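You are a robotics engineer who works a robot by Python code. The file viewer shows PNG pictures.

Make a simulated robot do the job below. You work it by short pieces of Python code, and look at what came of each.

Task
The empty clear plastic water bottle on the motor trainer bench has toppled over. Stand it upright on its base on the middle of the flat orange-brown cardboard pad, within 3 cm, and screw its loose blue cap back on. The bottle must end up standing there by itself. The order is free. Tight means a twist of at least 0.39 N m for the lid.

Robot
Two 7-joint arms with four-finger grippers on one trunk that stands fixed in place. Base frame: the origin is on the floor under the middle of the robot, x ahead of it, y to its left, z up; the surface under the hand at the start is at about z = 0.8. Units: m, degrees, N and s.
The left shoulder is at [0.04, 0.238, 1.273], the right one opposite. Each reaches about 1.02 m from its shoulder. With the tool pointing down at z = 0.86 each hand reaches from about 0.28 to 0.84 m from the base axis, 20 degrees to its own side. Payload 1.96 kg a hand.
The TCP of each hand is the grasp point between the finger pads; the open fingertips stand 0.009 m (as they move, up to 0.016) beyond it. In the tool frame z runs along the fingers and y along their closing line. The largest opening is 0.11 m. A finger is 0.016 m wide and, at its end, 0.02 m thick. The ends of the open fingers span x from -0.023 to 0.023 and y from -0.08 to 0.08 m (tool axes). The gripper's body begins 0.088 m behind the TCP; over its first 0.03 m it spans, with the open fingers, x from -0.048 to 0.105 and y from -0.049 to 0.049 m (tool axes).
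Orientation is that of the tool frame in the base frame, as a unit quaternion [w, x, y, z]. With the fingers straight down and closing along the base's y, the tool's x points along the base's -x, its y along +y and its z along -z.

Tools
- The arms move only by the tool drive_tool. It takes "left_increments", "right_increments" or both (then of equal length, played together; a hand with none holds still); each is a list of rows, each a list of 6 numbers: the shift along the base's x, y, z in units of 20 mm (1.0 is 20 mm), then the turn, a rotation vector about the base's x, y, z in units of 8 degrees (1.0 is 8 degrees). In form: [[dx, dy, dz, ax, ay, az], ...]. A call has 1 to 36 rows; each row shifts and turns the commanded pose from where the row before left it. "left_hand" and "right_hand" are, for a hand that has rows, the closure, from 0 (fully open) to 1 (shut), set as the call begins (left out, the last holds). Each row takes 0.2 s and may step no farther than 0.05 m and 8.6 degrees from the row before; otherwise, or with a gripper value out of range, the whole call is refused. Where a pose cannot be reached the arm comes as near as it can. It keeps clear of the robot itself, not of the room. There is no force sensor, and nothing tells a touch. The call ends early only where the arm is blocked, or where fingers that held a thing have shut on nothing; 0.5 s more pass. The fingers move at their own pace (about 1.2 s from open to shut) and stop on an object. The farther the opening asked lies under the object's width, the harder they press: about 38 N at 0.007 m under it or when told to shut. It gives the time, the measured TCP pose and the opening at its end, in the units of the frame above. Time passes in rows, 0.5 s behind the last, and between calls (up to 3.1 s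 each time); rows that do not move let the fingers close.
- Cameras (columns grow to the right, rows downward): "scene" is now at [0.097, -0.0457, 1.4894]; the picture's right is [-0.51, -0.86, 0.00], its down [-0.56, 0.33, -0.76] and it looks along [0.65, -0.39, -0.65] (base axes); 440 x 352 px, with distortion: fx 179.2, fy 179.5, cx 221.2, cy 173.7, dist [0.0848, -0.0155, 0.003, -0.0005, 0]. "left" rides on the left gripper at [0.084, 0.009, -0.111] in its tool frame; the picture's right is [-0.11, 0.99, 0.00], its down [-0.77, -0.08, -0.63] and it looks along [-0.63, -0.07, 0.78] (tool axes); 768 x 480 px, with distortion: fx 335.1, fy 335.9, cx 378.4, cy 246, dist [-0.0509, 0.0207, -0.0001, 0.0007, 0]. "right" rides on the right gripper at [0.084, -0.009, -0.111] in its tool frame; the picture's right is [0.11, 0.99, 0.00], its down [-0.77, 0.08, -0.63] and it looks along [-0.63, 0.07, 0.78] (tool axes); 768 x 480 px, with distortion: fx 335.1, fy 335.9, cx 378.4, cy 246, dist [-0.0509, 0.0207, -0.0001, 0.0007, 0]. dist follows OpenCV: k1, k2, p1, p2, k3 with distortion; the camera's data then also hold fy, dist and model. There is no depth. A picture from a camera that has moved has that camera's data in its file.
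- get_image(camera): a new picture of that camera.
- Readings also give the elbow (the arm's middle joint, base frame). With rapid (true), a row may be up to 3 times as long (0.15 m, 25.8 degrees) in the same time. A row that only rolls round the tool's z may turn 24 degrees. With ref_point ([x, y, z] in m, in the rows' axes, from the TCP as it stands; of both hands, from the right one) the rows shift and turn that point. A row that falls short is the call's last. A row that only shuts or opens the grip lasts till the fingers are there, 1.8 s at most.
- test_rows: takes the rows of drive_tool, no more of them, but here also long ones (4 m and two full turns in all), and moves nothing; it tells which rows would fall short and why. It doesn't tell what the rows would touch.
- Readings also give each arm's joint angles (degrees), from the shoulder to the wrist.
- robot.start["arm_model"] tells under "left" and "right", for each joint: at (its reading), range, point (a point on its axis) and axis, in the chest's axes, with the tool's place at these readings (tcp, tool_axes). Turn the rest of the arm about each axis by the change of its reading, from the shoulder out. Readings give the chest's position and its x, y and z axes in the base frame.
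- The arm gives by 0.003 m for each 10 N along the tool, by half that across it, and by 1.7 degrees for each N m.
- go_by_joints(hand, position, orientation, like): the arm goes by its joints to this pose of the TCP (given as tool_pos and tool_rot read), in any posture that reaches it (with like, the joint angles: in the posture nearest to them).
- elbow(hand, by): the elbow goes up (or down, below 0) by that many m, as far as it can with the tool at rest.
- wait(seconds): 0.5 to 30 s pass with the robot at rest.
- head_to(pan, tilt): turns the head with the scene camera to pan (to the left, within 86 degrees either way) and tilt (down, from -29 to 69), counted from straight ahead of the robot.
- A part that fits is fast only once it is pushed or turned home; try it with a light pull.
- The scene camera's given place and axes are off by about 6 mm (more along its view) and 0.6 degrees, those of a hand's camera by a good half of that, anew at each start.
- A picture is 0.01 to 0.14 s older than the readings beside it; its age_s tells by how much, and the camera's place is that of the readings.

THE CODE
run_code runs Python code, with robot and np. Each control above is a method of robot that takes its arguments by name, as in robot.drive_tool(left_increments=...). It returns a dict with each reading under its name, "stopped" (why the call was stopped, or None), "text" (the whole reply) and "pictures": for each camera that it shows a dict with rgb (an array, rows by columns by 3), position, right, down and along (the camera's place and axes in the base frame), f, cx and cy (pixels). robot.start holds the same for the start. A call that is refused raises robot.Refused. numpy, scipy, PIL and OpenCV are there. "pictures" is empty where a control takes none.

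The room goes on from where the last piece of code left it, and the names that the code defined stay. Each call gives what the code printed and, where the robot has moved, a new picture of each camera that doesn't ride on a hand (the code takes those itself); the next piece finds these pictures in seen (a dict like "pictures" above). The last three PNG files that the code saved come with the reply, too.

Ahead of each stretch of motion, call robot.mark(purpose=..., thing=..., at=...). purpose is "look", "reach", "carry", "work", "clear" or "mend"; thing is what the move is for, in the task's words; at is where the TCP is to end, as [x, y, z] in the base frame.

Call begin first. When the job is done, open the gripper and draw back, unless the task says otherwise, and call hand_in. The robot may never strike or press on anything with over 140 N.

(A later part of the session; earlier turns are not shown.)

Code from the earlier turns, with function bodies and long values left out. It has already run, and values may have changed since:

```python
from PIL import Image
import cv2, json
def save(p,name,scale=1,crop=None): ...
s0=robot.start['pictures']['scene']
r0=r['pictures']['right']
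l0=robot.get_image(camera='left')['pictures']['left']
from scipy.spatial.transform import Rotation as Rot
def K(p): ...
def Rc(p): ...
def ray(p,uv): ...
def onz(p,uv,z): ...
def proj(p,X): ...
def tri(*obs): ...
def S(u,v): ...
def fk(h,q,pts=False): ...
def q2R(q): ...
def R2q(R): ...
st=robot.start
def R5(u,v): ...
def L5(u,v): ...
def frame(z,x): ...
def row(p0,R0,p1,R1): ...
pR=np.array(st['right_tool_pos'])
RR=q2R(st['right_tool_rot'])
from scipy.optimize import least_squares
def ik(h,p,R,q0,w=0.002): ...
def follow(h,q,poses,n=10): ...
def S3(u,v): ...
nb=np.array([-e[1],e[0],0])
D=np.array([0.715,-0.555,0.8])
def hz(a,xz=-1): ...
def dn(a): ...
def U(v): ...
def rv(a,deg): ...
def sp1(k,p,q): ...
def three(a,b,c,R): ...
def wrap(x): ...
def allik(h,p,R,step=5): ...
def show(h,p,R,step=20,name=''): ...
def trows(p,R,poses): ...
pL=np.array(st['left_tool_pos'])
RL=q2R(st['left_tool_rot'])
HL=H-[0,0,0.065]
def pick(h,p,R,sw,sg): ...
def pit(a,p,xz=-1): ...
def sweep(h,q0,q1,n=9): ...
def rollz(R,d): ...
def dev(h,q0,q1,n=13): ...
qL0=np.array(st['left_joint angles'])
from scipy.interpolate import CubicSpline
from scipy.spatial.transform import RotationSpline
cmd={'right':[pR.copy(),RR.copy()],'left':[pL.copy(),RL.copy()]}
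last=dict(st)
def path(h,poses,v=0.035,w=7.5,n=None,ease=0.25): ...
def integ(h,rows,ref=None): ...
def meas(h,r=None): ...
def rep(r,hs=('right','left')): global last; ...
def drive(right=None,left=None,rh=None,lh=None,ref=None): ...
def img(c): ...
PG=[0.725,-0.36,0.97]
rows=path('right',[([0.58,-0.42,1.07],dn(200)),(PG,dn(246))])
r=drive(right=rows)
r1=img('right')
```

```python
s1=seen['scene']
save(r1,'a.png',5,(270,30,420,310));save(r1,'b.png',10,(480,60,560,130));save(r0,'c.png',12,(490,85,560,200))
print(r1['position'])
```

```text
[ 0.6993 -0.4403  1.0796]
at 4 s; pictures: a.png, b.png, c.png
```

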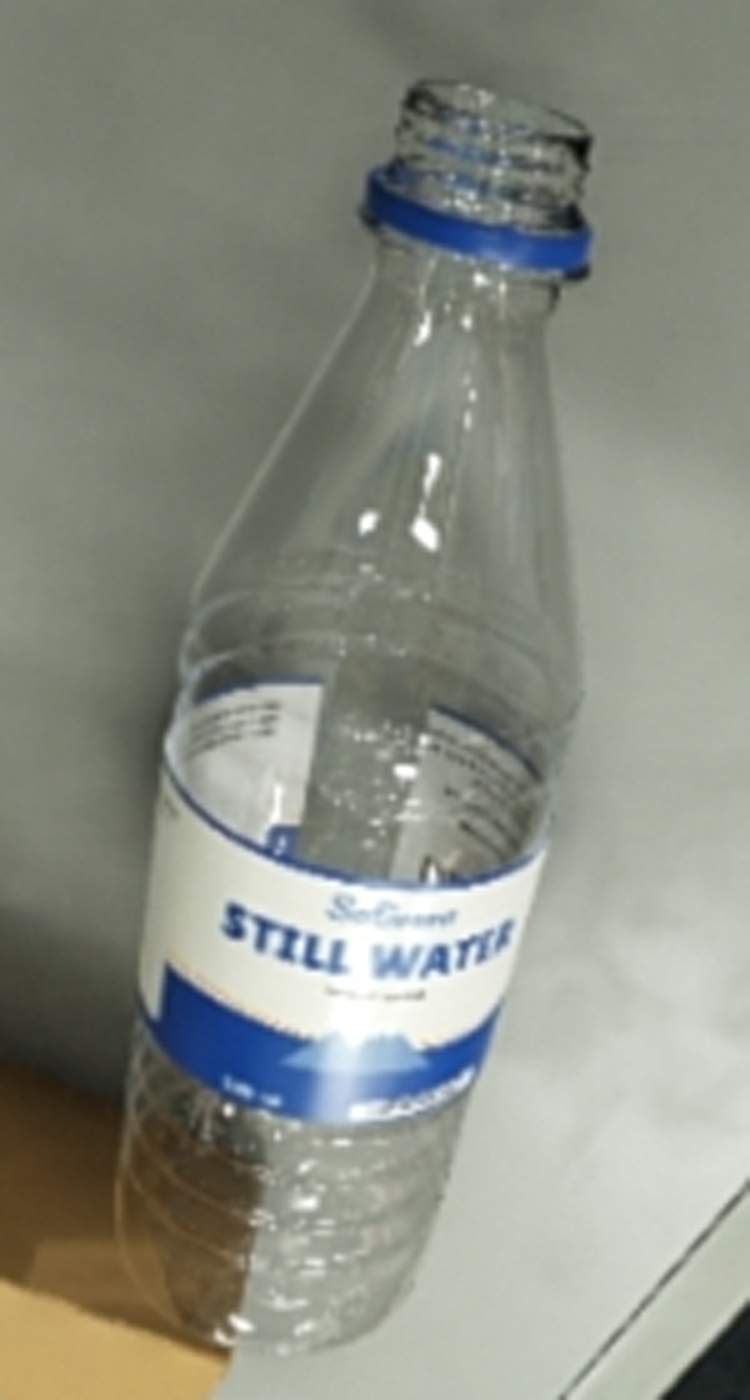

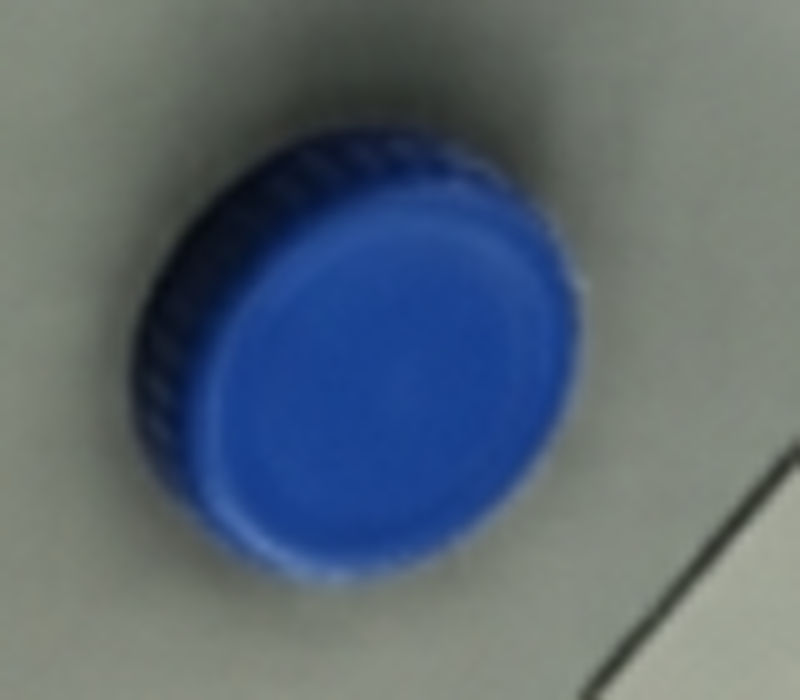

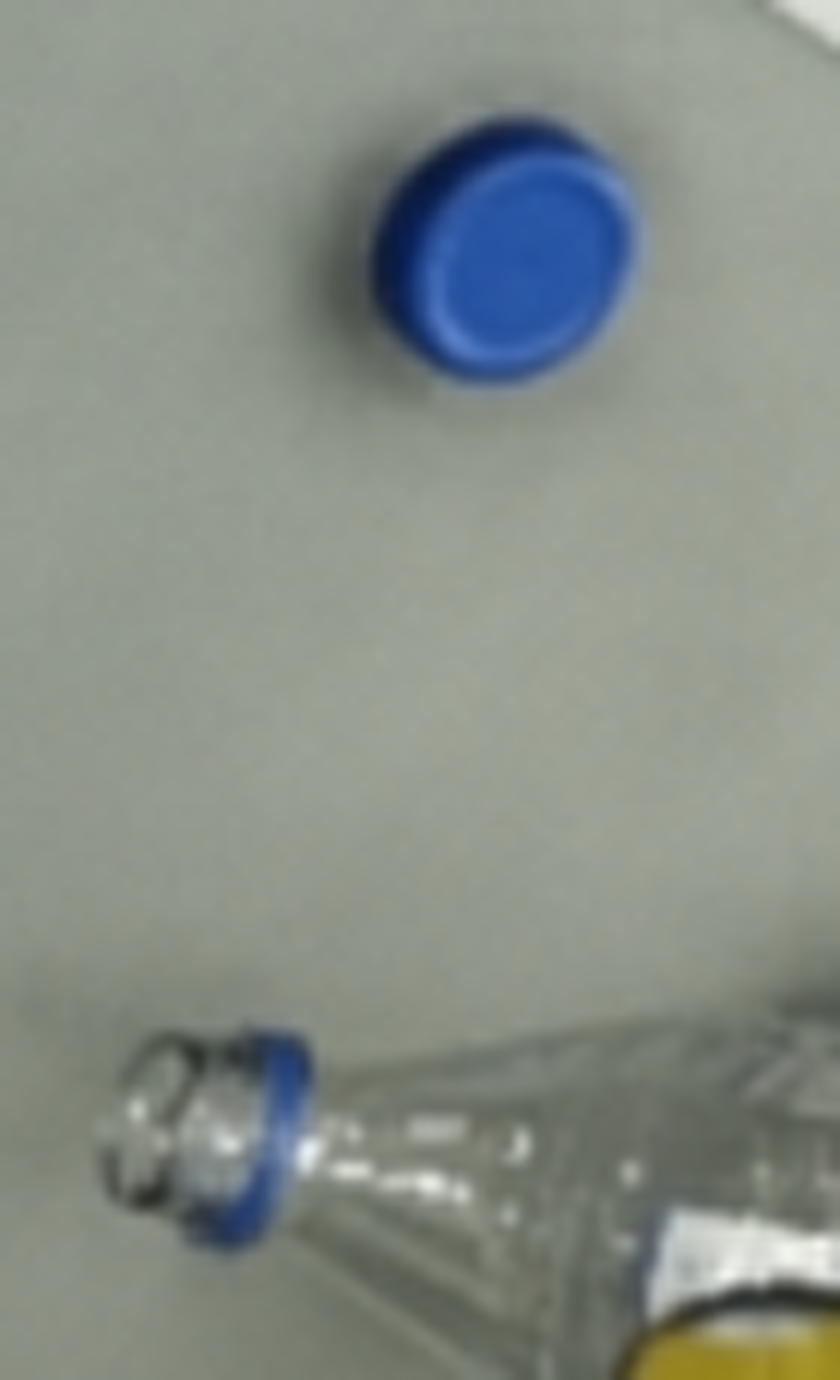

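```python
def Z(x0,y0,s): return lambda u,v:(x0+(u+.5)/s-.5,y0+(v+.5)/s-.5)
A=Z(270,30,5);B=Z(480,60,10);C=Z(490,85,12)
print('cap top',tri((r1,B(392,388)),(r0,C(528,260))))
print('ring',tri((r1,A(477,222)),(r0,C(247,1140))))
print('mouth',tri((r1,A(500,112)),(r0,C(150,1120))))
print('box',tri((r1,(316,302)),(r0,R5(697,655))),tri((r1,(287,346)),(r0,R5(850,745))))
def circ(c,a,r,n=72):
    a=U(a);u=U(np.cross(a,[0.3,0.2,0.9]));v=np.cross(a,u);t=np.linspace(0,2*np.pi,n)
    return np.array(c)+r*(np.outer(np.cos(t),u)+np.outer(np.sin(t),v))
def cdist(p,c,a,r,pts):
    q=proj(p,circ(c,a,r,720));pts=np.array(pts);d=np.linalg.norm(pts[:,None]-q[None,:-1],axis=2);i=d.argmin(1)
    t=q[i+1]-q[i];t/=np.linalg.norm(t,axis=1)[:,None];w=pts-q[i];return t[:,0]*w[:,1]-t[:,1]*w[:,0]
top1=[A(*x) for x in [(163,762),(200,813),(260,850),(330,876),(400,886),(470,880),(530,857),(540,772),(490,730),(435,706),(320,680),(260,679),(205,697)]]
bot1=[A(*x) for x in [(140,1020),(175,1068),(230,1103),(300,1122),(370,1123),(430,1110),(470,1085)]]
top0=[R5(*x) for x in [(420,460),(438,490),(437,530),(425,565),(325,540)]]
bot0=[R5(*x) for x in [(548,490),(563,520),(562,560),(552,595)]]
ring=tri((r1,A(477,222)),(r0,C(247,1140)))[0]
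def f(x):
    a=np.array([np.cos(x[0]),np.sin(x[0]),x[4]])
    return np.r_[cdist(r1,ring+a*x[1],a,x[3],top1),cdist(r1,ring+a*x[2],a,x[3],bot1),cdist(r0,ring+a*x[1],a,x[3],top0),cdist(r0,ring+a*x[2],a,x[3],bot0)]
s=least_squares(f,[np.radians(66),0.085,0.135,0.031,0],x_scale=0.01);print(np.degrees(s.x[0]),s.x,s.fun.round(1))
x=s.x;a=U([np.cos(x[0]),np.sin(x[0]),x[4]])
def overlay(p,curves,name,scale,crop):
    im=cv2.resize(p['rgb'][crop[1]:crop[3],crop[0]:crop[2]],None,fx=scale,fy=scale,interpolation=cv2.INTER_CUBIC).copy()
    for c in curves:
        q=(proj(p,c)-crop[:2]+.5)*scale-.5;cv2.polylines(im,[np.round(q*16).astype(np.int32)],False,(255,0,0),1,cv2.LINE_AA,4)
    Image.fromarray(im).save(name)
cs=[circ(ring+a*d,a,r) for d,r in [(-0.017,0.013),(0,0.0165),(0.068,0.032),(x[1],x[3]),(x[2],x[3]),(0.17,0.032),(0.19,0.027)]]
overlay(r1,cs,'a.png',4,(270,30,420,320));overlay(r0,cs,'b.png',6,(490,150,650,240))
```

```text
cap top (array([ 0.6184, -0.3371,  0.8157]), [array([0.2914, 3.2323]), array([-1.6348,  0.2183])])
ring (array([ 0.7217, -0.3921,  0.8378]), [array([1.6515, 4.3302]), array([-1.71  ,  0.4581])])
mouth (array([ 0.7146, -0.4039,  0.8368]), [array([1.446 , 3.5357]), array([-1.3146,  0.4332])])
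box (array([ 0.8362, -0.2166,  0.8565]), [array([-0.6629,  1.4202]), array([-0.6787, -0.6237])]) (array([ 0.9007, -0.1569,  0.8552]), [array([-0.7038,  0.9424]), array([-0.3835, -0.6044])])
57.66397514278942 [ 1.0064  0.0853  0.1367  0.0316 -0.0515] [-2.2 -0.1  1.3  1.6  2.   2.2  1.  -0.8  0.1  1.1  1.  -0.  -0.5 -1.1
 -0.1  0.6  1.4  1.7  0.8 -0.5 -2.2 -3.  -2.4 -1.7  3.5 -1.8 -1.9 -1.5
 -1.5]
at 4 s; pictures: a.png, b.png
```

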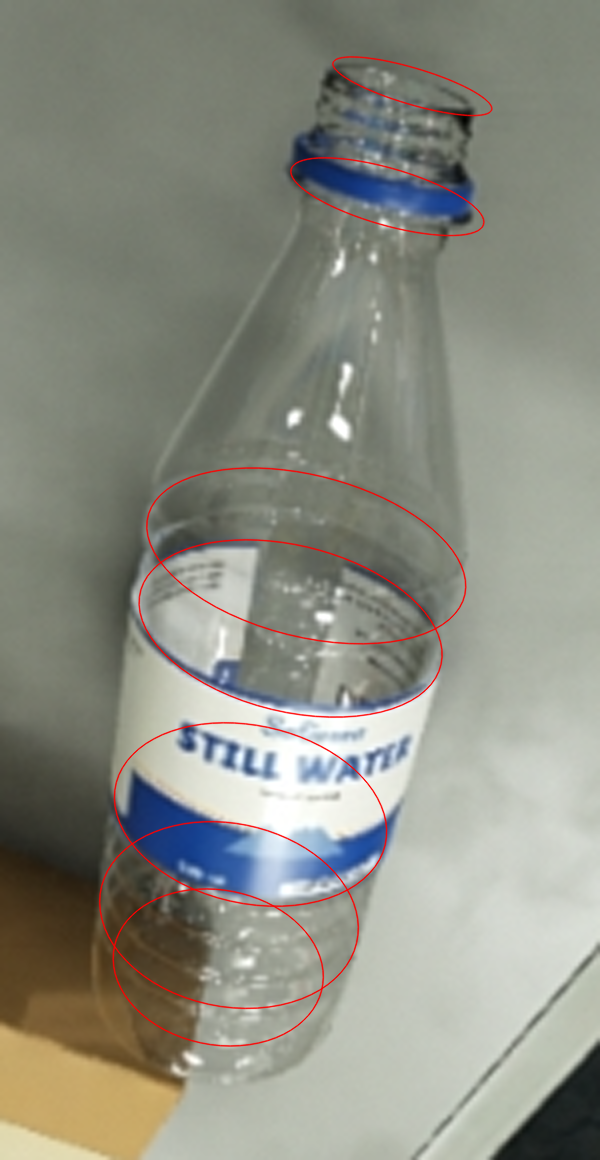

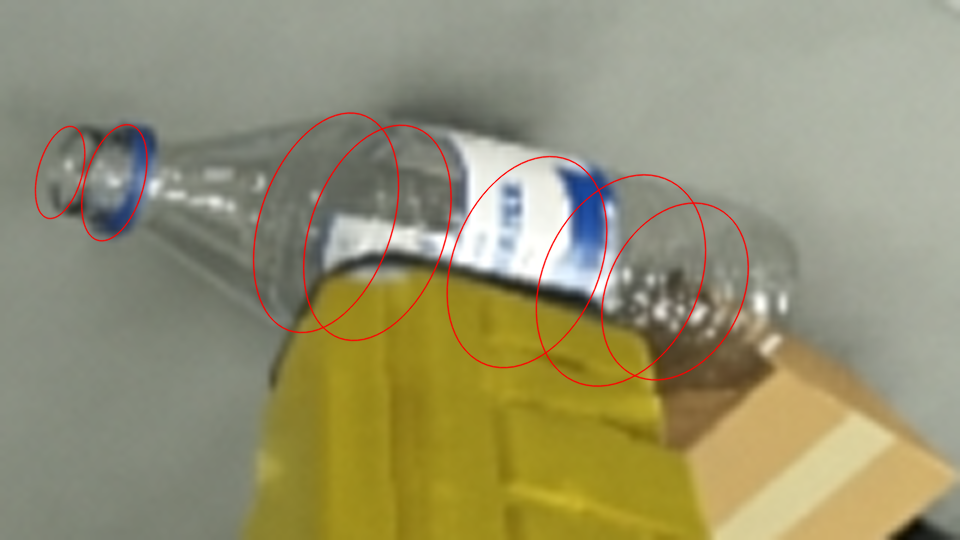

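```python
def cor(p,d):
    R=Rc(p);q=dict(p);R2=R@Rot.from_rotvec(np.radians(d[3:6])).as_matrix()
    q['position']=p['position']+R@(np.array(d[:3])/1000);q['right'],q['down'],q['along']=R2.T;return q
def pr(d,k=1): return np.r_[np.array(d[:3])/(2.5*k),np.array(d[3:6])/(0.3*k)]
def f(x):
    a0,a1,sc,lc=cor(r0,x[:6]),cor(r1,x[:6]),cor(s0,x[6:12]),cor(l0,x[12:18]);y=x[18:]/1000
    rg=y[0:3];a=np.array([np.cos(y[3]),np.sin(y[3]),0]);cap=y[8:11];b1=y[11:14];b2=y[14:17]
    o=[pr(x[:6]),pr(x[6:12],2),pr(x[12:18])]
    o+=[cdist(a1,rg+a*y[4],a,y[6],top1)/.7,cdist(a1,rg+a*y[5],a,y[6],bot1)/.7,cdist(a0,rg+a*y[4],a,y[6],top0)/.7,cdist(a0,rg+a*y[5],a,y[6],bot0)/.7]
    for p,X,uv,sg in [(a1,rg,A(477,222),.8),(a0,rg,C(247,1140),.6),(sc,rg,S(510,302),.4),(a1,rg-a*y[7],A(500,112),.8),(a0,rg-a*y[7],C(150,1120),.6),
        (a1,cap,B(392,388),.5),(a0,cap,C(528,260),.5),(sc,cap,S(515,414),.4),(a1,b1,(316,302),.7),(a0,b1,R5(697,655),.7),(lc,b1,L5(152,388),.5),(sc,b1,S(283,279),.5),
        (a1,b2,(287,346),.7),(a0,b2,R5(850,745),.7),(lc,b2,L5(362,466),.5),(sc,b2,S(200,260),.5)]: o.append((proj(p,X)[0]-uv)/sg)
    o.append([(b1[2]-b2[2])/0.0003])
    return np.concatenate(o)
x0=np.r_[np.zeros(18),1000*np.r_[ring,1.0,0.085,0.136,0.0316,0.014,0.618,-0.337,0.815,0.836,-0.216,0.856,0.9,-0.157,0.856]]
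s=least_squares(f,x0,diff_step=None,x_scale=1);print(s.x[:18].reshape(3,6),s.x[18:]/1000,s.fun.round(1))
print('sd',np.sqrt(np.diag(np.linalg.inv(s.jac.T@s.jac))).round(2))
dR,dS,dL=s.x[:6],s.x[6:12],s.x[12:18];y=s.x[18:]/1000;ring=y[:3];a=np.array([np.cos(y[3]),np.sin(y[3]),0]);print(np.degrees(y[3]))
cs=[circ(ring+a*d,a,r) for d,r in [(-y[7],0.013),(0,0.0165),(0.068,0.032),(y[4],y[6]),(y[5],y[6]),(0.19,0.032),(0.205,0.026)]]
overlay(cor(r1,dR),cs,'a.png',4,(270,30,420,320));overlay(cor(r0,dR),cs,'b.png',6,(490,150,650,240))
```

```text
[[-0.8944  1.4639  3.0149  0.0655 -0.1099 -0.056 ]
 [ 3.7451 -0.2896 -3.5125  0.1536  0.5418  0.2845]
 [-0.9261  0.1026 -0.9399 -0.1157 -0.3304  0.1064]] [ 0.7246 -0.392   0.8331  1.0162  0.0855  0.1342  0.0322  0.0139  0.6207
 -0.3374  0.8139  0.8336 -0.222   0.8605  0.8951 -0.1647  0.8604] [-0.4  0.6  1.2  0.2 -0.4 -0.2  0.7 -0.1 -0.7  0.3  0.9  0.5 -0.4  0.
 -0.4 -0.4 -1.1  0.4 -0.6  0.   0.3 -0.1  0.1  0.8  0.3 -0.9 -0.3  0.6
  0.6 -0.1  0.6 -0.2 -0.4 -0.6 -0.   0.6  0.2 -0.2 -0.2 -0.7 -0.3  0.5
  0.6 -0.2  0.1  0.5  0.3 -0.3  0.4 -0.6 -0.2  0.5  0.3 -0.2 -0.2  0.5
 -0.  -0.  -0.   0.3  0.2  0.6  0.5 -0.3 -0.2  0.2 -0.2  0.3 -0.9  0.
 -0.9  0.1 -0.1 -0.  -0.5 -0.5  1.  -1.  -0.2  0.2]
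sd [1.77 1.95 1.98 0.2  0.19 0.24 4.4  4.48 4.52 0.29 0.28 0.43 2.43 2.31
 2.42 0.23 0.19 0.23 1.34 1.18 3.3  5.95 0.87 1.28 0.38 0.63 0.91 0.88
 3.03 2.21 1.99 3.13 2.55 2.2  3.12]
58.22405625642039
at 4 s; pictures: a.png, b.png
```

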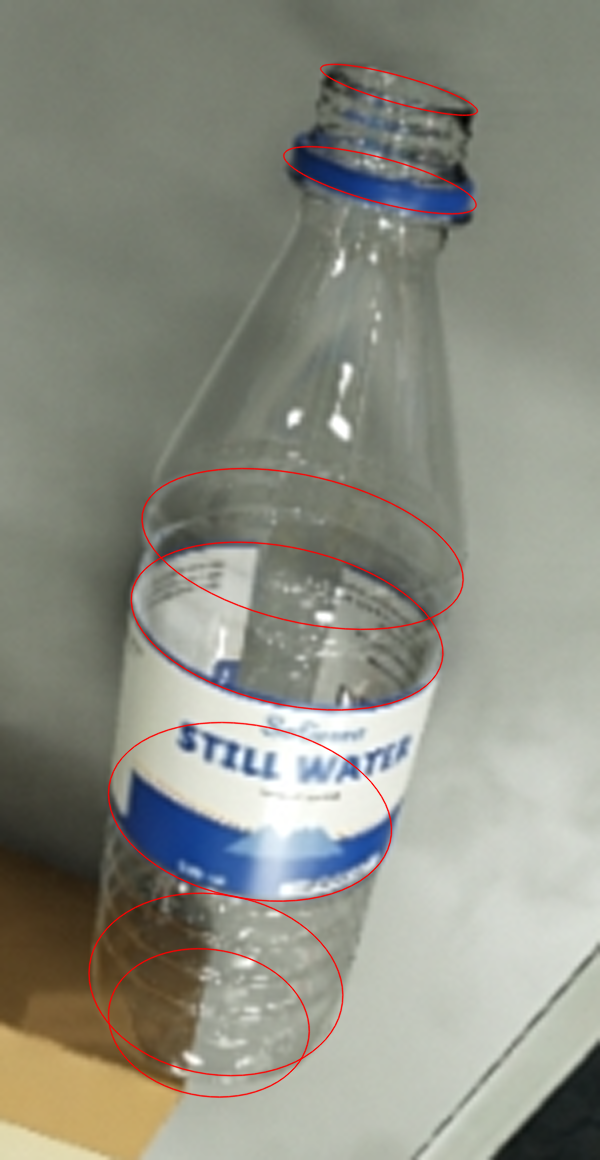

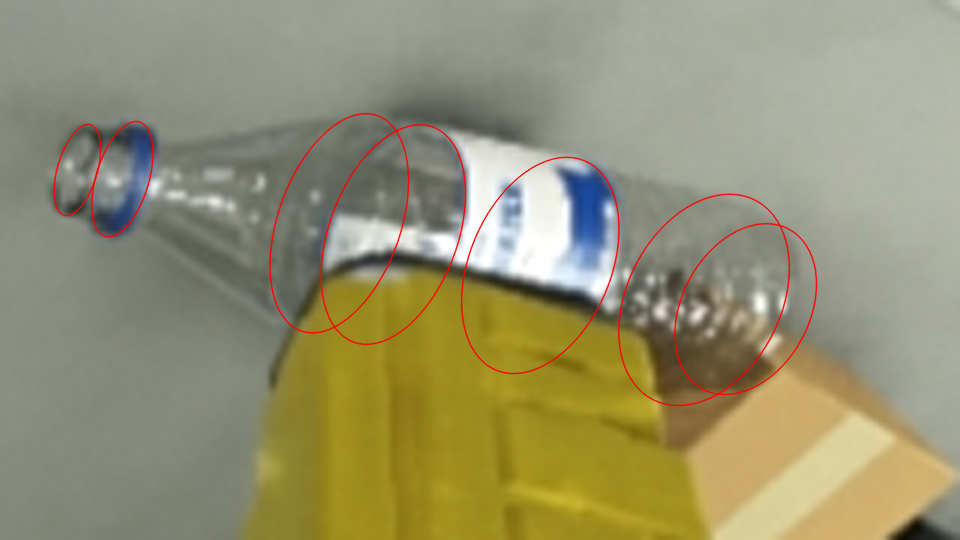

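```python
CAP=y[8:11].copy(); AX=a.copy(); RING0=ring.copy()
G=ring+0.095*a;G[2]=0.826;yawG=np.degrees(y[3])+180
rows=path('right',[(G+[-0.004,-0.004,0.065],dn(yawG+0.5)),(G+[0,0,0.03],dn(yawG)),(G,dn(yawG))],v=0.022)
print(np.array([p for p,_ in integ('right',rows)]),robot.test_rows(right_increments=rows)['text'])
robot.mark(purpose='reach',thing='the toppled water bottle',at=[float(v) for v in G])
r=drive(right=rows)
r2=img('right');save(r2,'r.png',1.5)
```

```text
[[ 0.7288 -0.3563  0.9654]
 [ 0.7362 -0.349   0.956 ]
 [ 0.7471 -0.3384  0.9414]
 [ 0.757  -0.3286  0.9256]
 [ 0.7653 -0.3205  0.9081]
 [ 0.7711 -0.3148  0.8887]
 [ 0.7739 -0.3119  0.8681]
 [ 0.7748 -0.3111  0.8471]
 [ 0.7747 -0.3111  0.833 ]
 [ 0.7746 -0.3112  0.826 ]] every row is in reach
t 5.9 stopped None
  right [ 0.7746 -0.3115  0.8257] dp mm [-0.  -0.3 -0.3] dR [-0.2  -0.11 -0.07] open 0.1098 q [ 65.5  -7.4  58.3  34.4  94.6 101.7  68.5] el [ 0.45 -0.21  1.11]
  left [0.4905 0.6173 1.2764] dp mm [ 0.  -0.1  0. ] dR [ 0.   -0.11 -0.  ] open 0.11 q [108.4   1.9  77.9  83.8  26.3 128.9  44. ] el [0.46 0.28 1.42]
at 6 s; pictures: scene, r.png
```

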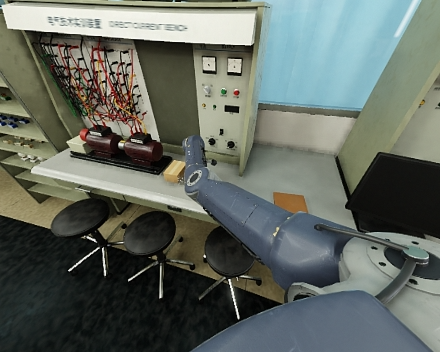

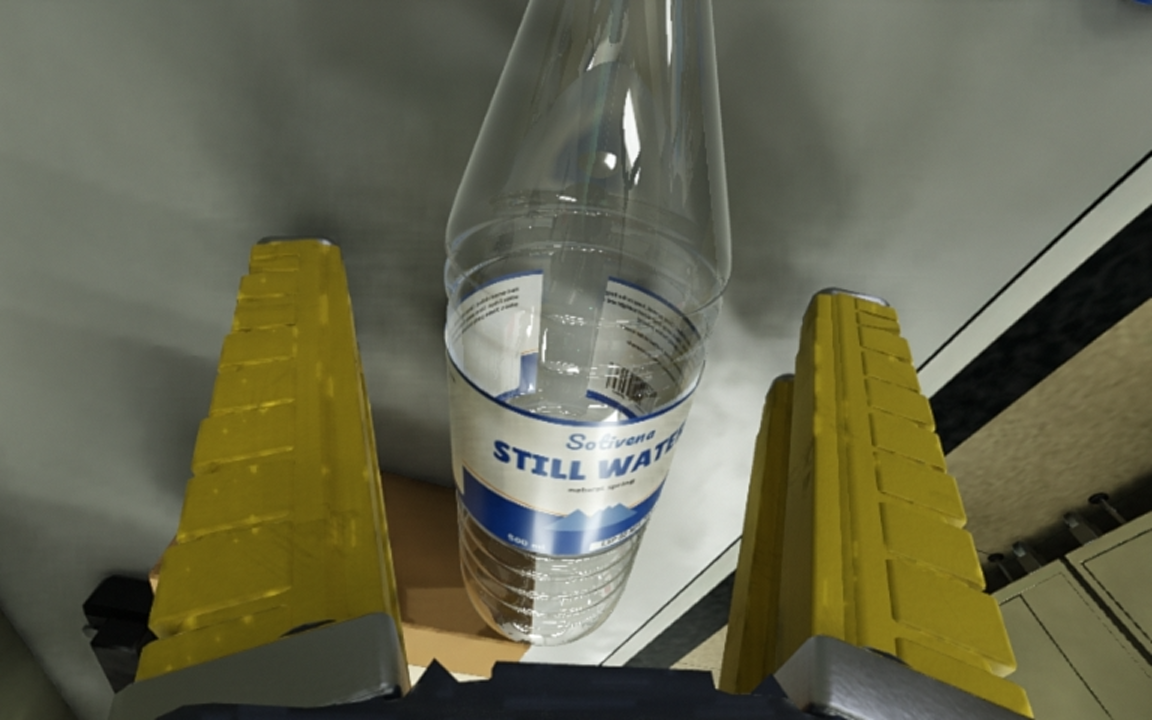

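```python
overlay(cor(r2,dR),cs[2:],'a.png',4,(280,130,500,440))
ZR=[[0]*6]
r=drive(right=ZR,rh=0.48)
r3=img('right');save(r3,'r.png',1.5)
H=np.array([0.72,-0.22,1.02])
up=[(G-AX*0.006+[0,0,0.03],dn(yawG)),(G+[-0.02,0.0,0.10],dn(yawG+3)),(H,hz(25,1))]
rows=path('right',up,v=0.025,w=8);print(len(rows),robot.test_rows(right_increments=rows)['text'])
for p,R in integ('right',rows): print(p.round(3),'base',(p-R[:,0]*0.105).round(3),'neck n',round((p+R[:,0]*0.11-D)@nb,3),'wrist n',round((p-R[:,2]*0.228-D)@nb,3),'cam n',round((p+R@[0.105,0,-0.12]-D)@nb,3))
```

```text
t 7.4 stopped None
  right [ 0.7746 -0.3112  0.8255] dp mm [-0.   0.  -0.5] dR [-0.14 -0.21 -0.07] open 0.0606 q [ 65.5  -7.5  58.3  34.5  94.7 101.7  68.5] el [ 0.45 -0.21  1.11]
  left [0.4905 0.6174 1.2764] dp mm [0. 0. 0.] dR [ 0.   -0.11 -0.  ] open 0.11 q [108.4   1.9  77.9  83.8  26.3 128.9  44. ] el [0.46 0.28 1.42]
27 every row is in reach
[ 0.774 -0.313  0.834] base [ 0.829 -0.224  0.834] neck n 0.107 wrist n 0.134 cam n 0.108
[ 0.772 -0.316  0.85 ] base [ 0.828 -0.226  0.85 ] neck n 0.106 wrist n 0.133 cam n 0.107
[ 0.768 -0.317  0.874] base [ 0.823 -0.228  0.874] neck n 0.107 wrist n 0.134 cam n 0.108
[ 0.763 -0.316  0.898] base [ 0.816 -0.225  0.898] neck n 0.111 wrist n 0.139 cam n 0.111
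[ 0.756 -0.312  0.921] base [ 0.807 -0.221  0.921] neck n 0.115 wrist n 0.146 cam n 0.116
[ 0.749 -0.308  0.944] base [ 0.797 -0.214  0.943] neck n 0.118 wrist n 0.159 cam n 0.122
[ 0.743 -0.303  0.967] base [ 0.784 -0.206  0.964] neck n 0.12 wrist n 0.178 cam n 0.13
[ 0.736 -0.297  0.988] base [ 0.768 -0.197  0.982] neck n 0.12 wrist n 0.206 cam n 0.14
[ 0.732 -0.291  1.003] base [ 0.754 -0.189  0.992] neck n 0.118 wrist n 0.234 cam n 0.15
[ 0.728 -0.286  1.014] base [ 0.742 -0.184  0.997] neck n 0.117 wrist n 0.26 cam n 0.16
[ 0.726 -0.282  1.022] base [ 0.731 -0.18   0.998] neck n 0.117 wrist n 0.284 cam n 0.17
[ 0.724 -0.277  1.027] base [ 0.722 -0.177  0.997] neck n 0.117 wrist n 0.306 cam n 0.179
[ 0.722 -0.273  1.032] base [ 0.713 -0.176  0.994] neck n 0.118 wrist n 0.326 cam n 0.189
[ 0.721 -0.269  1.035] base [ 0.706 -0.176  0.989] neck n 0.121 wrist n 0.342 cam n 0.198
[ 0.72  -0.265  1.037] base [ 0.7   -0.177  0.983] neck n 0.125 wrist n 0.356 cam n 0.208
[ 0.719 -0.262  1.038] base [ 0.696 -0.179  0.977] neck n 0.13 wrist n 0.367 cam n 0.217
[ 0.719 -0.258  1.038] base [ 0.693 -0.182  0.97 ] neck n 0.136 wrist n 0.375 cam n 0.225
[ 0.718 -0.254  1.038] base [ 0.691 -0.186  0.963] neck n 0.144 wrist n 0.379 cam n 0.233
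[ 0.718 -0.25   1.037] base [ 0.69  -0.19   0.956] neck n 0.152 wrist n 0.381 cam n 0.241
[ 0.718 -0.246  1.036] base [ 0.691 -0.195  0.949] neck n 0.162 wrist n 0.379 cam n 0.248
[ 0.718 -0.242  1.034] base [ 0.693 -0.199  0.942] neck n 0.173 wrist n 0.374 cam n 0.255
[ 0.718 -0.238  1.032] base [ 0.696 -0.204  0.935] neck n 0.185 wrist n 0.366 cam n 0.26
[ 0.719 -0.234  1.03 ] base [ 0.701 -0.209  0.929] neck n 0.198 wrist n 0.356 cam n 0.266
[ 0.719 -0.229  1.027] base [ 0.706 -0.213  0.924] neck n 0.211 wrist n 0.343 cam n 0.27
[ 0.72  -0.225  1.023] base [ 0.713 -0.217  0.919] neck n 0.224 wrist n 0.328 cam n 0.274
[ 0.72  -0.222  1.021] base [ 0.718 -0.219  0.916] neck n 0.234 wrist n 0.317 cam n 0.276
[ 0.72 -0.22  1.02] base [ 0.72  -0.22   0.915] neck n 0.238 wrist n 0.312 cam n 0.277
at 7 s; pictures: scene, a.png, r.png
```

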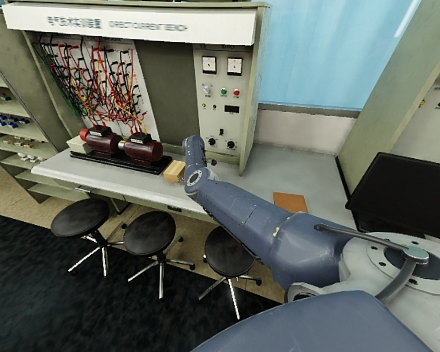

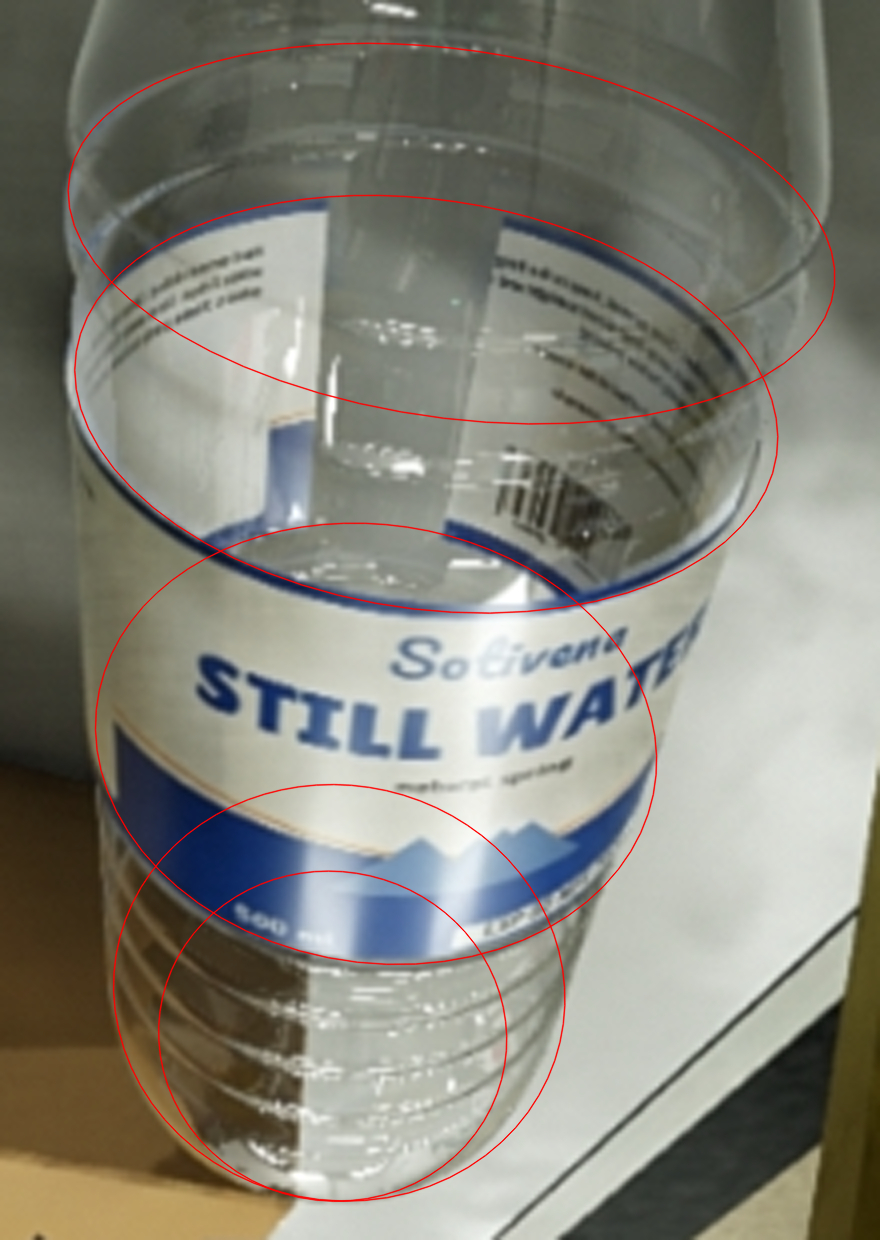

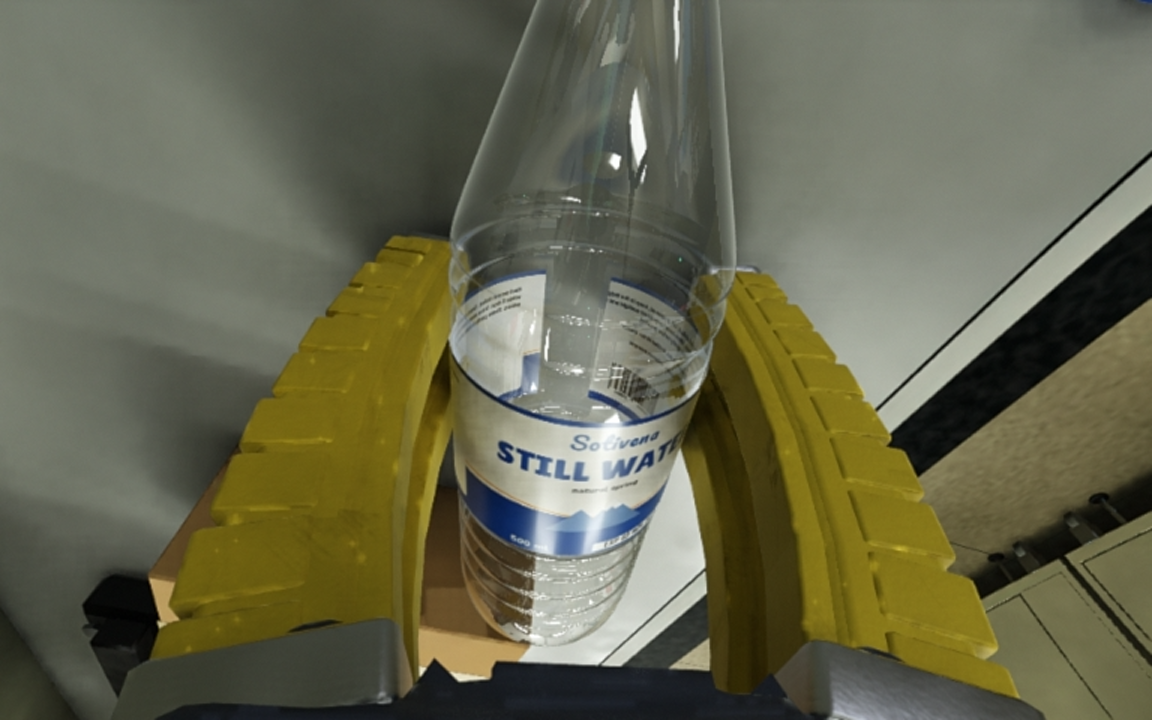

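```python
def jac(h,q):
    X,R=fk(h,q);J=np.zeros((6,7))
    for i in range(7):
        d=np.array(q,float);d[i]+=0.01;X2,R2=fk(h,d);J[:,i]=np.r_[X2-X,Rot.from_matrix(R2@R.T).as_rotvec()*0.25]/0.01
    return X,R,J
def sim(h,q,poses):
    q=np.array(q,float);out=[]
    for p,R in poses:
        for k in range(3):
            X,Q,J=jac(h,q);er=np.r_[p-X,Rot.from_matrix(R@Q.T).as_rotvec()*0.25]
            q=q+J.T@np.linalg.solve(J@J.T+1e-8*np.eye(6),er)
        out.append(q.copy())
    return np.array(out)
HL=H-[0,0,0.062]
TL=HL-0.22*hz(-60)[:,2]; print(TL)
tg=[s for s in allik('left',TL,hz(-60),20) if s[2]>12]
for s in tg: print(s[0],s[1].round(0),s[3].round(2))
for p,a_,pp in [([0.7,0.45,1.0],0,20),([0.7,0.55,1.0],30,20),([0.75,0.55,1.05],30,0),([0.8,0.5,1.0],20,10),([0.65,0.45,1.0],0,50),([0.65,0.35,0.97],-40,30),([0.7,0.35,0.97],-60,10),([0.7,0.25,0.97],-60,10),([0.75,0.3,0.97],-40,10)]:
    rw=path('left',[(p,pit(a_,pp))],n=27);q=sim('left',last['left_joint angles'],integ('left',rw))[-1]
    o=sorted([(tuple(np.round(dev('left',q,s[1]),2)),s[0],s[1].round(0)) for s in tg],key=lambda x:x[0][0])
    print(p,a_,pp,q.round(0),np.array(o[0][0]),o[0][1:],np.array(o[1][0]),o[1][1:])
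```

```text
[ 0.61   -0.0295  0.958 ]
0 [  13.   -2.   -8.  101. -125.   65.  102.] [0.17 0.22 0.85]
0 [ 13.  -2.  -8. 101.  90. -65. -43.] [0.17 0.22 0.85]
20 [  17.   11.  -24.  101. -113.   45.  113.] [0.2  0.31 0.86]
20 [ 17.  11. -24. 101.  91. -45. -43.] [0.2  0.31 0.86]
40 [  24.   22.  -41.  101. -101.   25.  123.] [0.23 0.39 0.9 ]
40 [ 24.  22. -41. 101.  92. -25. -44.] [0.23 0.39 0.9 ]
60 [ 36.  31. -61. 101. -83.   6. 126.] [0.28 0.44 0.96]
60 [ 36.  31. -61. 101. 100.  -6. -52.] [0.28 0.44 0.96]
80 [ 51.  35. -84. 101.  86.  14. -37.] [0.34 0.46 1.04]
80 [ 51.  35. -84. 101. -87. -14. 150.] [0.34 0.46 1.04]
100 [  67.   34. -108.  101.   89.   34.  -39.] [0.39 0.46 1.12]
100 [  67.   34. -108.  101.  -74.  -34.  158.] [0.39 0.46 1.12]
120 [  81.   27. -130.  101.   90.   53.  -39.] [0.44 0.42 1.19]
[0.7, 0.45, 1.0] 0 20 [ 69. -21.  93. 106. 150. 103.  54.] [0.25 1.16 0.  ] (0, array([ 13.,  -2.,  -8., 101.,  90., -65., -43.])) [0.3  1.24 0.  ] (20, array([ 17.,  11., -24., 101.,  91., -45., -43.]))
[0.7, 0.55, 1.0] 30 20 [ 54. -19.  71. 102. 160.  62. 106.] [0.24 0.92 0.  ] (0, array([ 13.,  -2.,  -8., 101.,  90., -65., -43.])) [0.28 1.   0.  ] (20, array([ 17.,  11., -24., 101.,  91., -45., -43.]))
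[0.75, 0.55, 1.05] 30 0 [ 53. -18.  71.  93. 194.  44.  90.] [0.19 0.85 0.  ] (0, array([ 13.,  -2.,  -8., 101.,  90., -65., -43.])) [0.23 0.91 0.  ] (20, array([ 17.,  11., -24., 101.,  91., -45., -43.]))
[0.8, 0.5, 1.0] 20 10 [ 57. -18.  74.  86. 182.  51.  90.] [0.2 0.9 0. ] (0, array([ 13.,  -2.,  -8., 101.,  90., -65., -43.])) [0.25 0.96 0.  ] (20, array([ 17.,  11., -24., 101.,  91., -45., -43.]))
[0.65, 0.45, 1.0] 0 50 [ 67. -20.  76. 108. 110. 117.  63.] [0.27 1.12 0.  ] (0, array([ 13.,  -2.,  -8., 101.,  90., -65., -43.])) [0.32 1.2  0.  ] (20, array([ 17.,  11., -24., 101.,  91., -45., -43.]))
[0.65, 0.35, 0.97] -40 30 [ 89. -12. 119. 102.  89. 135.  -8.] [ 0.44  1.6  -0.06] (0, array([ 13.,  -2.,  -8., 101.,  90., -65., -43.])) [ 0.48  1.59 -0.06] (0, array([  13.,   -2.,   -8.,  101., -125.,   65.,  102.]))
[0.7, 0.35, 0.97] -60 10 [ 91.   9. 141.  71.  68. 137. -18.] [ 0.55  1.9  -0.16] (0, array([ 13.,  -2.,  -8., 101.,  90., -65., -43.])) [ 0.56  1.83 -0.12] (0, array([  13.,   -2.,   -8.,  101., -125.,   65.,  102.]))
[0.7, 0.25, 0.97] -60 10 [ 91.  -4. 139.  81.  76. 138. -21.] [ 0.57  1.78 -0.12] (0, array([  13.,   -2.,   -8.,  101., -125.,   65.,  102.])) [ 0.57  1.85 -0.15] (0, array([ 13.,  -2.,  -8., 101.,  90., -65., -43.]))
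[0.75, 0.3, 0.97] -40 10 [ 81. -13. 118.  84. 115. 134.   5.] [ 0.43  1.54 -0.12] (0, array([ 13.,  -2.,  -8., 101.,  90., -65., -43.])) [ 0.48  1.63 -0.09] (20, array([ 17.,  11., -24., 101.,  91., -45., -43.]))
at 7 s; pictures: none, as the robot has not moved
```

```python
robot.mark(purpose='carry',thing='the water bottle',at=[float(v) for v in H])
r=drive(right=rows)
r4=img('right');save(r4,'r.png',1.5)
```

```text
t 14.2 stopped None
  right [ 0.7194 -0.2229  1.0211] dp mm [-0.6 -2.9  1.1] dR [-0.   -0.   -0.19] open 0.0606 q [ 31.5  43.3 -43.8 104.1 160.1  20.7  60.5] el [ 0.24 -0.52  1.  ]
  left [0.4905 0.6174 1.2763] dp mm [ 0.   0.  -0.1] dR [0. 0. 0.] open 0.11 q [108.4   1.9  77.9  83.8  26.3 128.9  44. ] el [0.46 0.28 1.42]
at 14 s; pictures: scene, r.png
```

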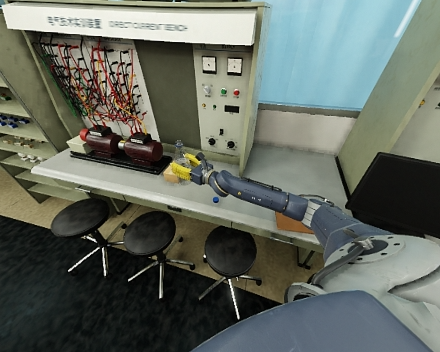

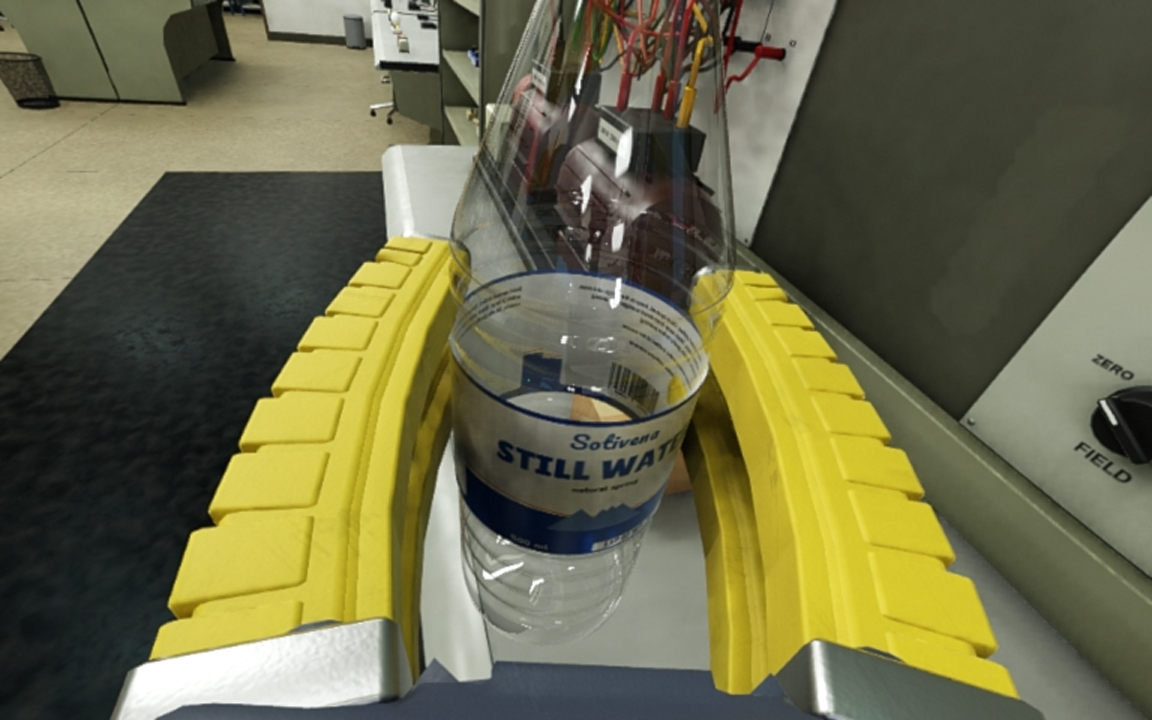

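```python
pr_,Rr_=meas('right');BA=pr_+Rr_@[0,0,-0.0075];print(BA)
HL=BA-[0,0,0.062];RLg=hz(-62)
TL=HL-0.22*RLg[:,2]
robot.mark(purpose='reach',thing='the water bottle',at=[float(v) for v in TL])
try:
    r=robot.go_by_joints(hand='left',position=[float(v) for v in TL],orientation=[float(v) for v in R2q(RLg)],like=[17,11,-24,101,91,-45,-43])
    cmd['left']=[TL.copy(),RLg.copy()];rep(r)
    l1=img('left');save(l1,'l.png',2)
except robot.Refused as ex: print('refused',ex)
```

```text
[ 0.7126 -0.226   1.0211]
t 21.6 stopped None
  right [ 0.7195 -0.2227  1.0211] dp mm [-0.5 -2.7  1.1] dR [0.04 0.18 0.08] open 0.0606 q [ 31.4  43.2 -43.7 104.1 160.1  20.8  60.6] el [ 0.24 -0.52  1.  ]
  left [ 0.6101 -0.0315  0.9588] dp mm [ 0.8  0.3 -0.3] dR [ 0.    0.   -0.12] open 0.11 q [ 50.3  34.7 -81.7  99.4  70.5  11.1 -20.3] el [0.34 0.46 1.03]
at 22 s; pictures: scene, l.png
```

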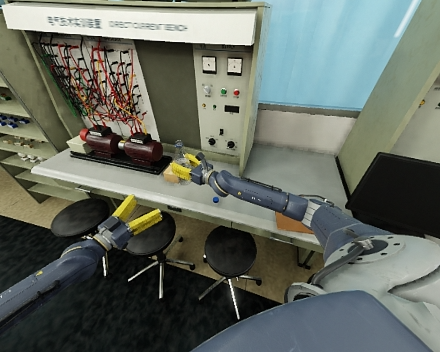

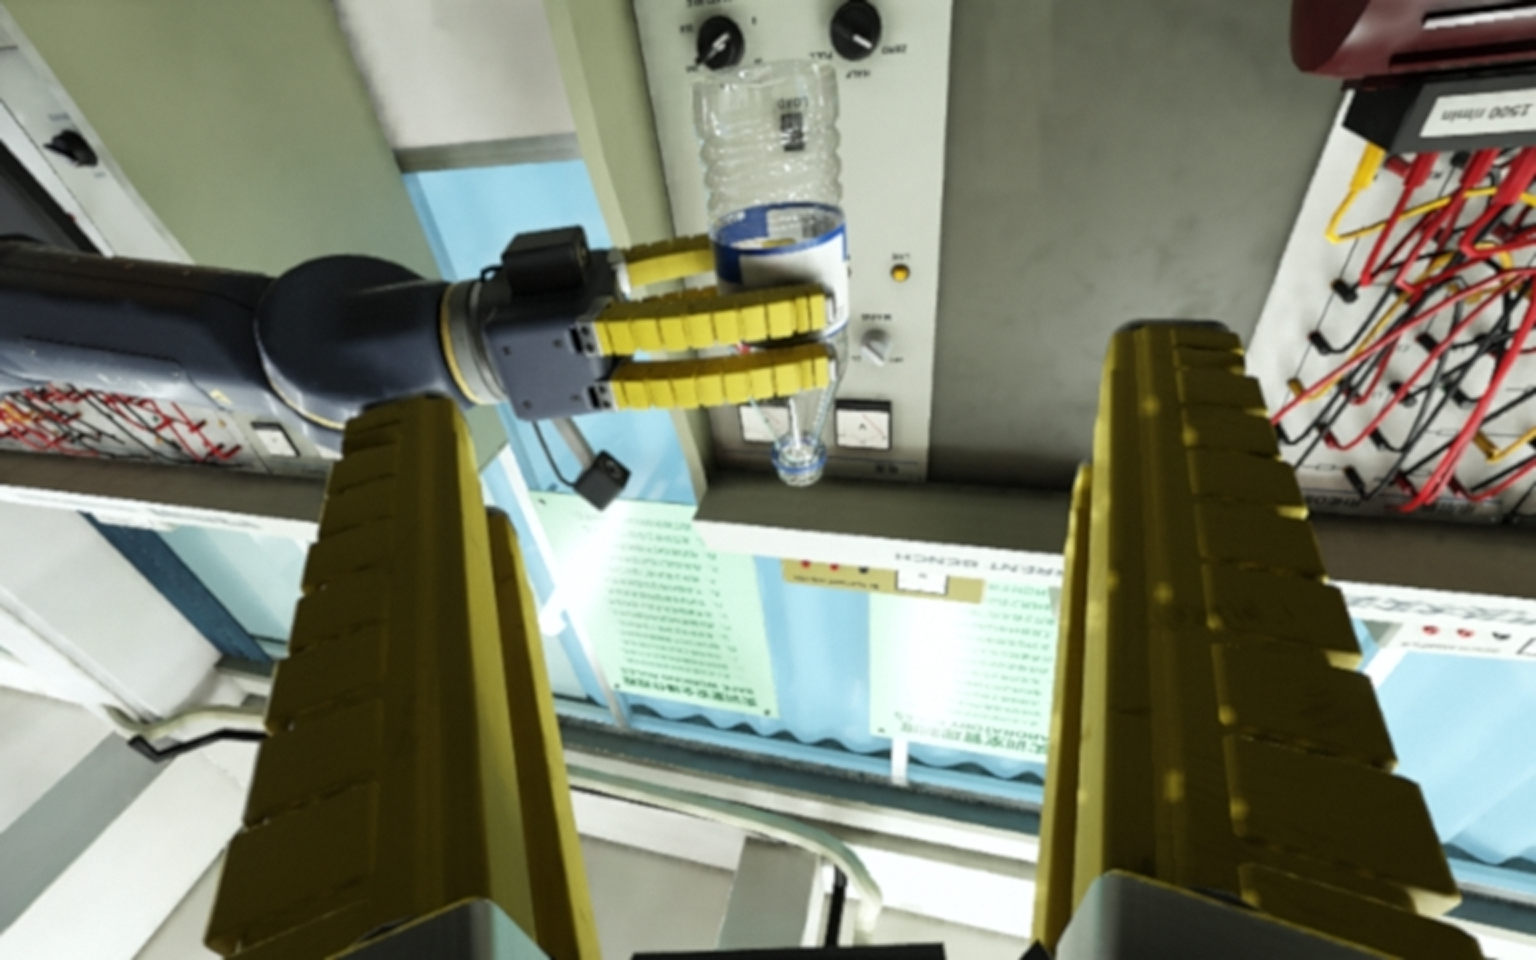

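```python
UP=np.array([0,0,1.])
pr_,Rr_=meas('right');BA=pr_+Rr_@[0,0.0005,-0.0075];RING=BA+UP*0.095
prof=[(-0.014,0.0125),(0,0.016),(0.0855,0.0316),(0.134,0.0316),(0.188,0.032),(0.2,0.026)]
overlay(l1,[circ(RING-UP*d,UP,r) for d,r in prof],'a.png',5,(320,15,460,260))
HL=BA-[0,0,0.062]+0.008*RLg[:,2]
rowsL=path('left',[(HL,RLg)],v=0.028);print(HL,len(rowsL),robot.test_rows(left_increments=rowsL)['text'])
Rh=cmd['right'][1];Hc=cmd['right'][0]
for a2 in (45,60):
    s=[(Hc-0.08*Rh[:,2],Rh),([0.60,-0.30,1.02],rollz(pit(a2,10,1),-50)),([0.60,-0.32,0.96],rollz(pit(a2,50,1),-110)),([0.621,-0.337,0.9],dn(230)),([0.621,-0.337,0.82],dn(230)),([0.627,-0.33,1.12],dn(330)),(H+[0,0,0.12],dn(50)),(H+[0,0,0.12],dn(-100)),(H+[0,0,0.12],dn(-250))]
    print(robot.test_rows(right_increments=trows(Hc,Rh,s))['text'])
```

```text
[ 0.7167 -0.2334  0.9591] 11 every row is in reach
every row is in reach
every row is in reach
at 22 s; pictures: scene, a.png
```

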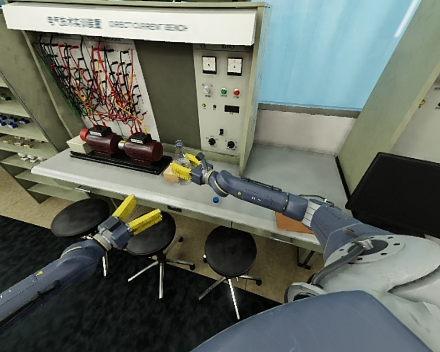

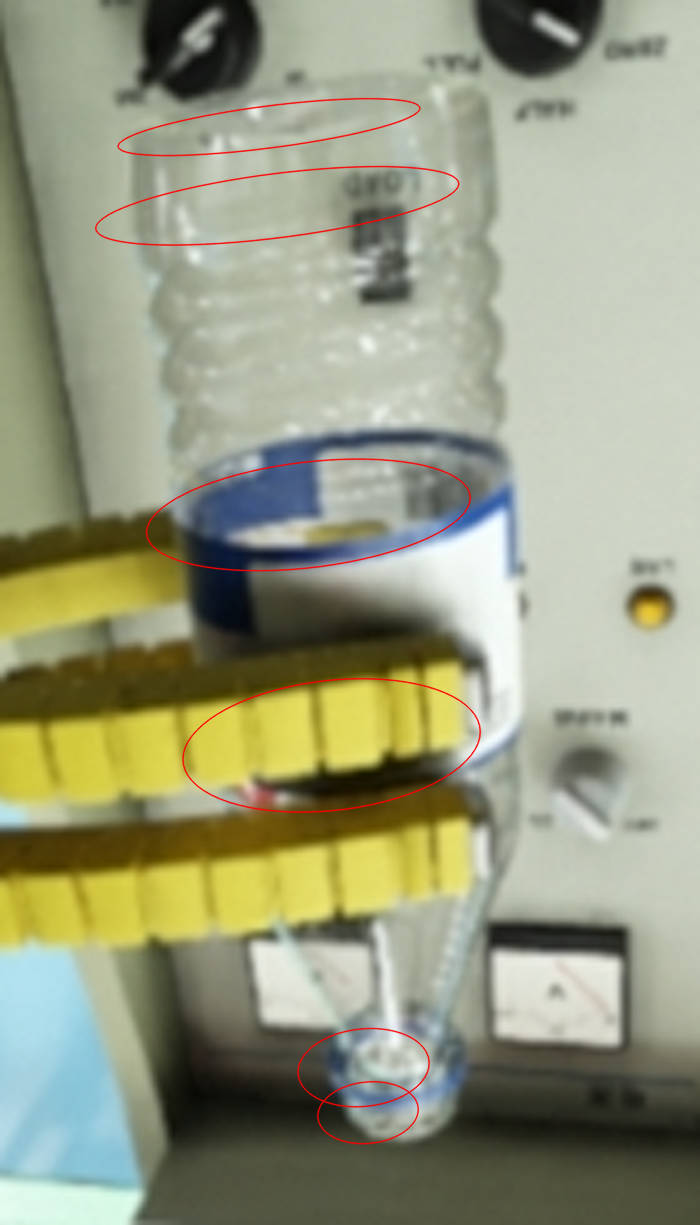

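```python
HL=BA+0.004*Rr_[:,2]-[0,0,0.063]+0.006*RLg[:,2]
rowsL=path('left',[(HL,RLg)],v=0.028)
robot.mark(purpose='reach',thing='the water bottle',at=[float(v) for v in HL])
r=drive(left=rowsL)
l2=img('left');r5=img('right');save(l2,'l.png',2);save(r5,'r.png',1.5)
```

```text
t 24.3 stopped None
  right [ 0.7194 -0.2227  1.0211] dp mm [-0.6 -2.7  1.1] dR [ 0.06  0.1  -0.09] open 0.0606 q [ 31.4  43.2 -43.7 104.1 160.1  20.8  60.6] el [ 0.24 -0.52  1.  ]
  left [ 0.7202 -0.232   0.9617] dp mm [ 0.8 -2.1  3.6] dR [ 0.    0.   -0.34] open 0.11 q [ 63.6   5.1 -94.1  63.5  64.8  19.6  -6.2] el [0.44 0.24 1.07]
at 24 s; pictures: scene, l.png, r.png
```

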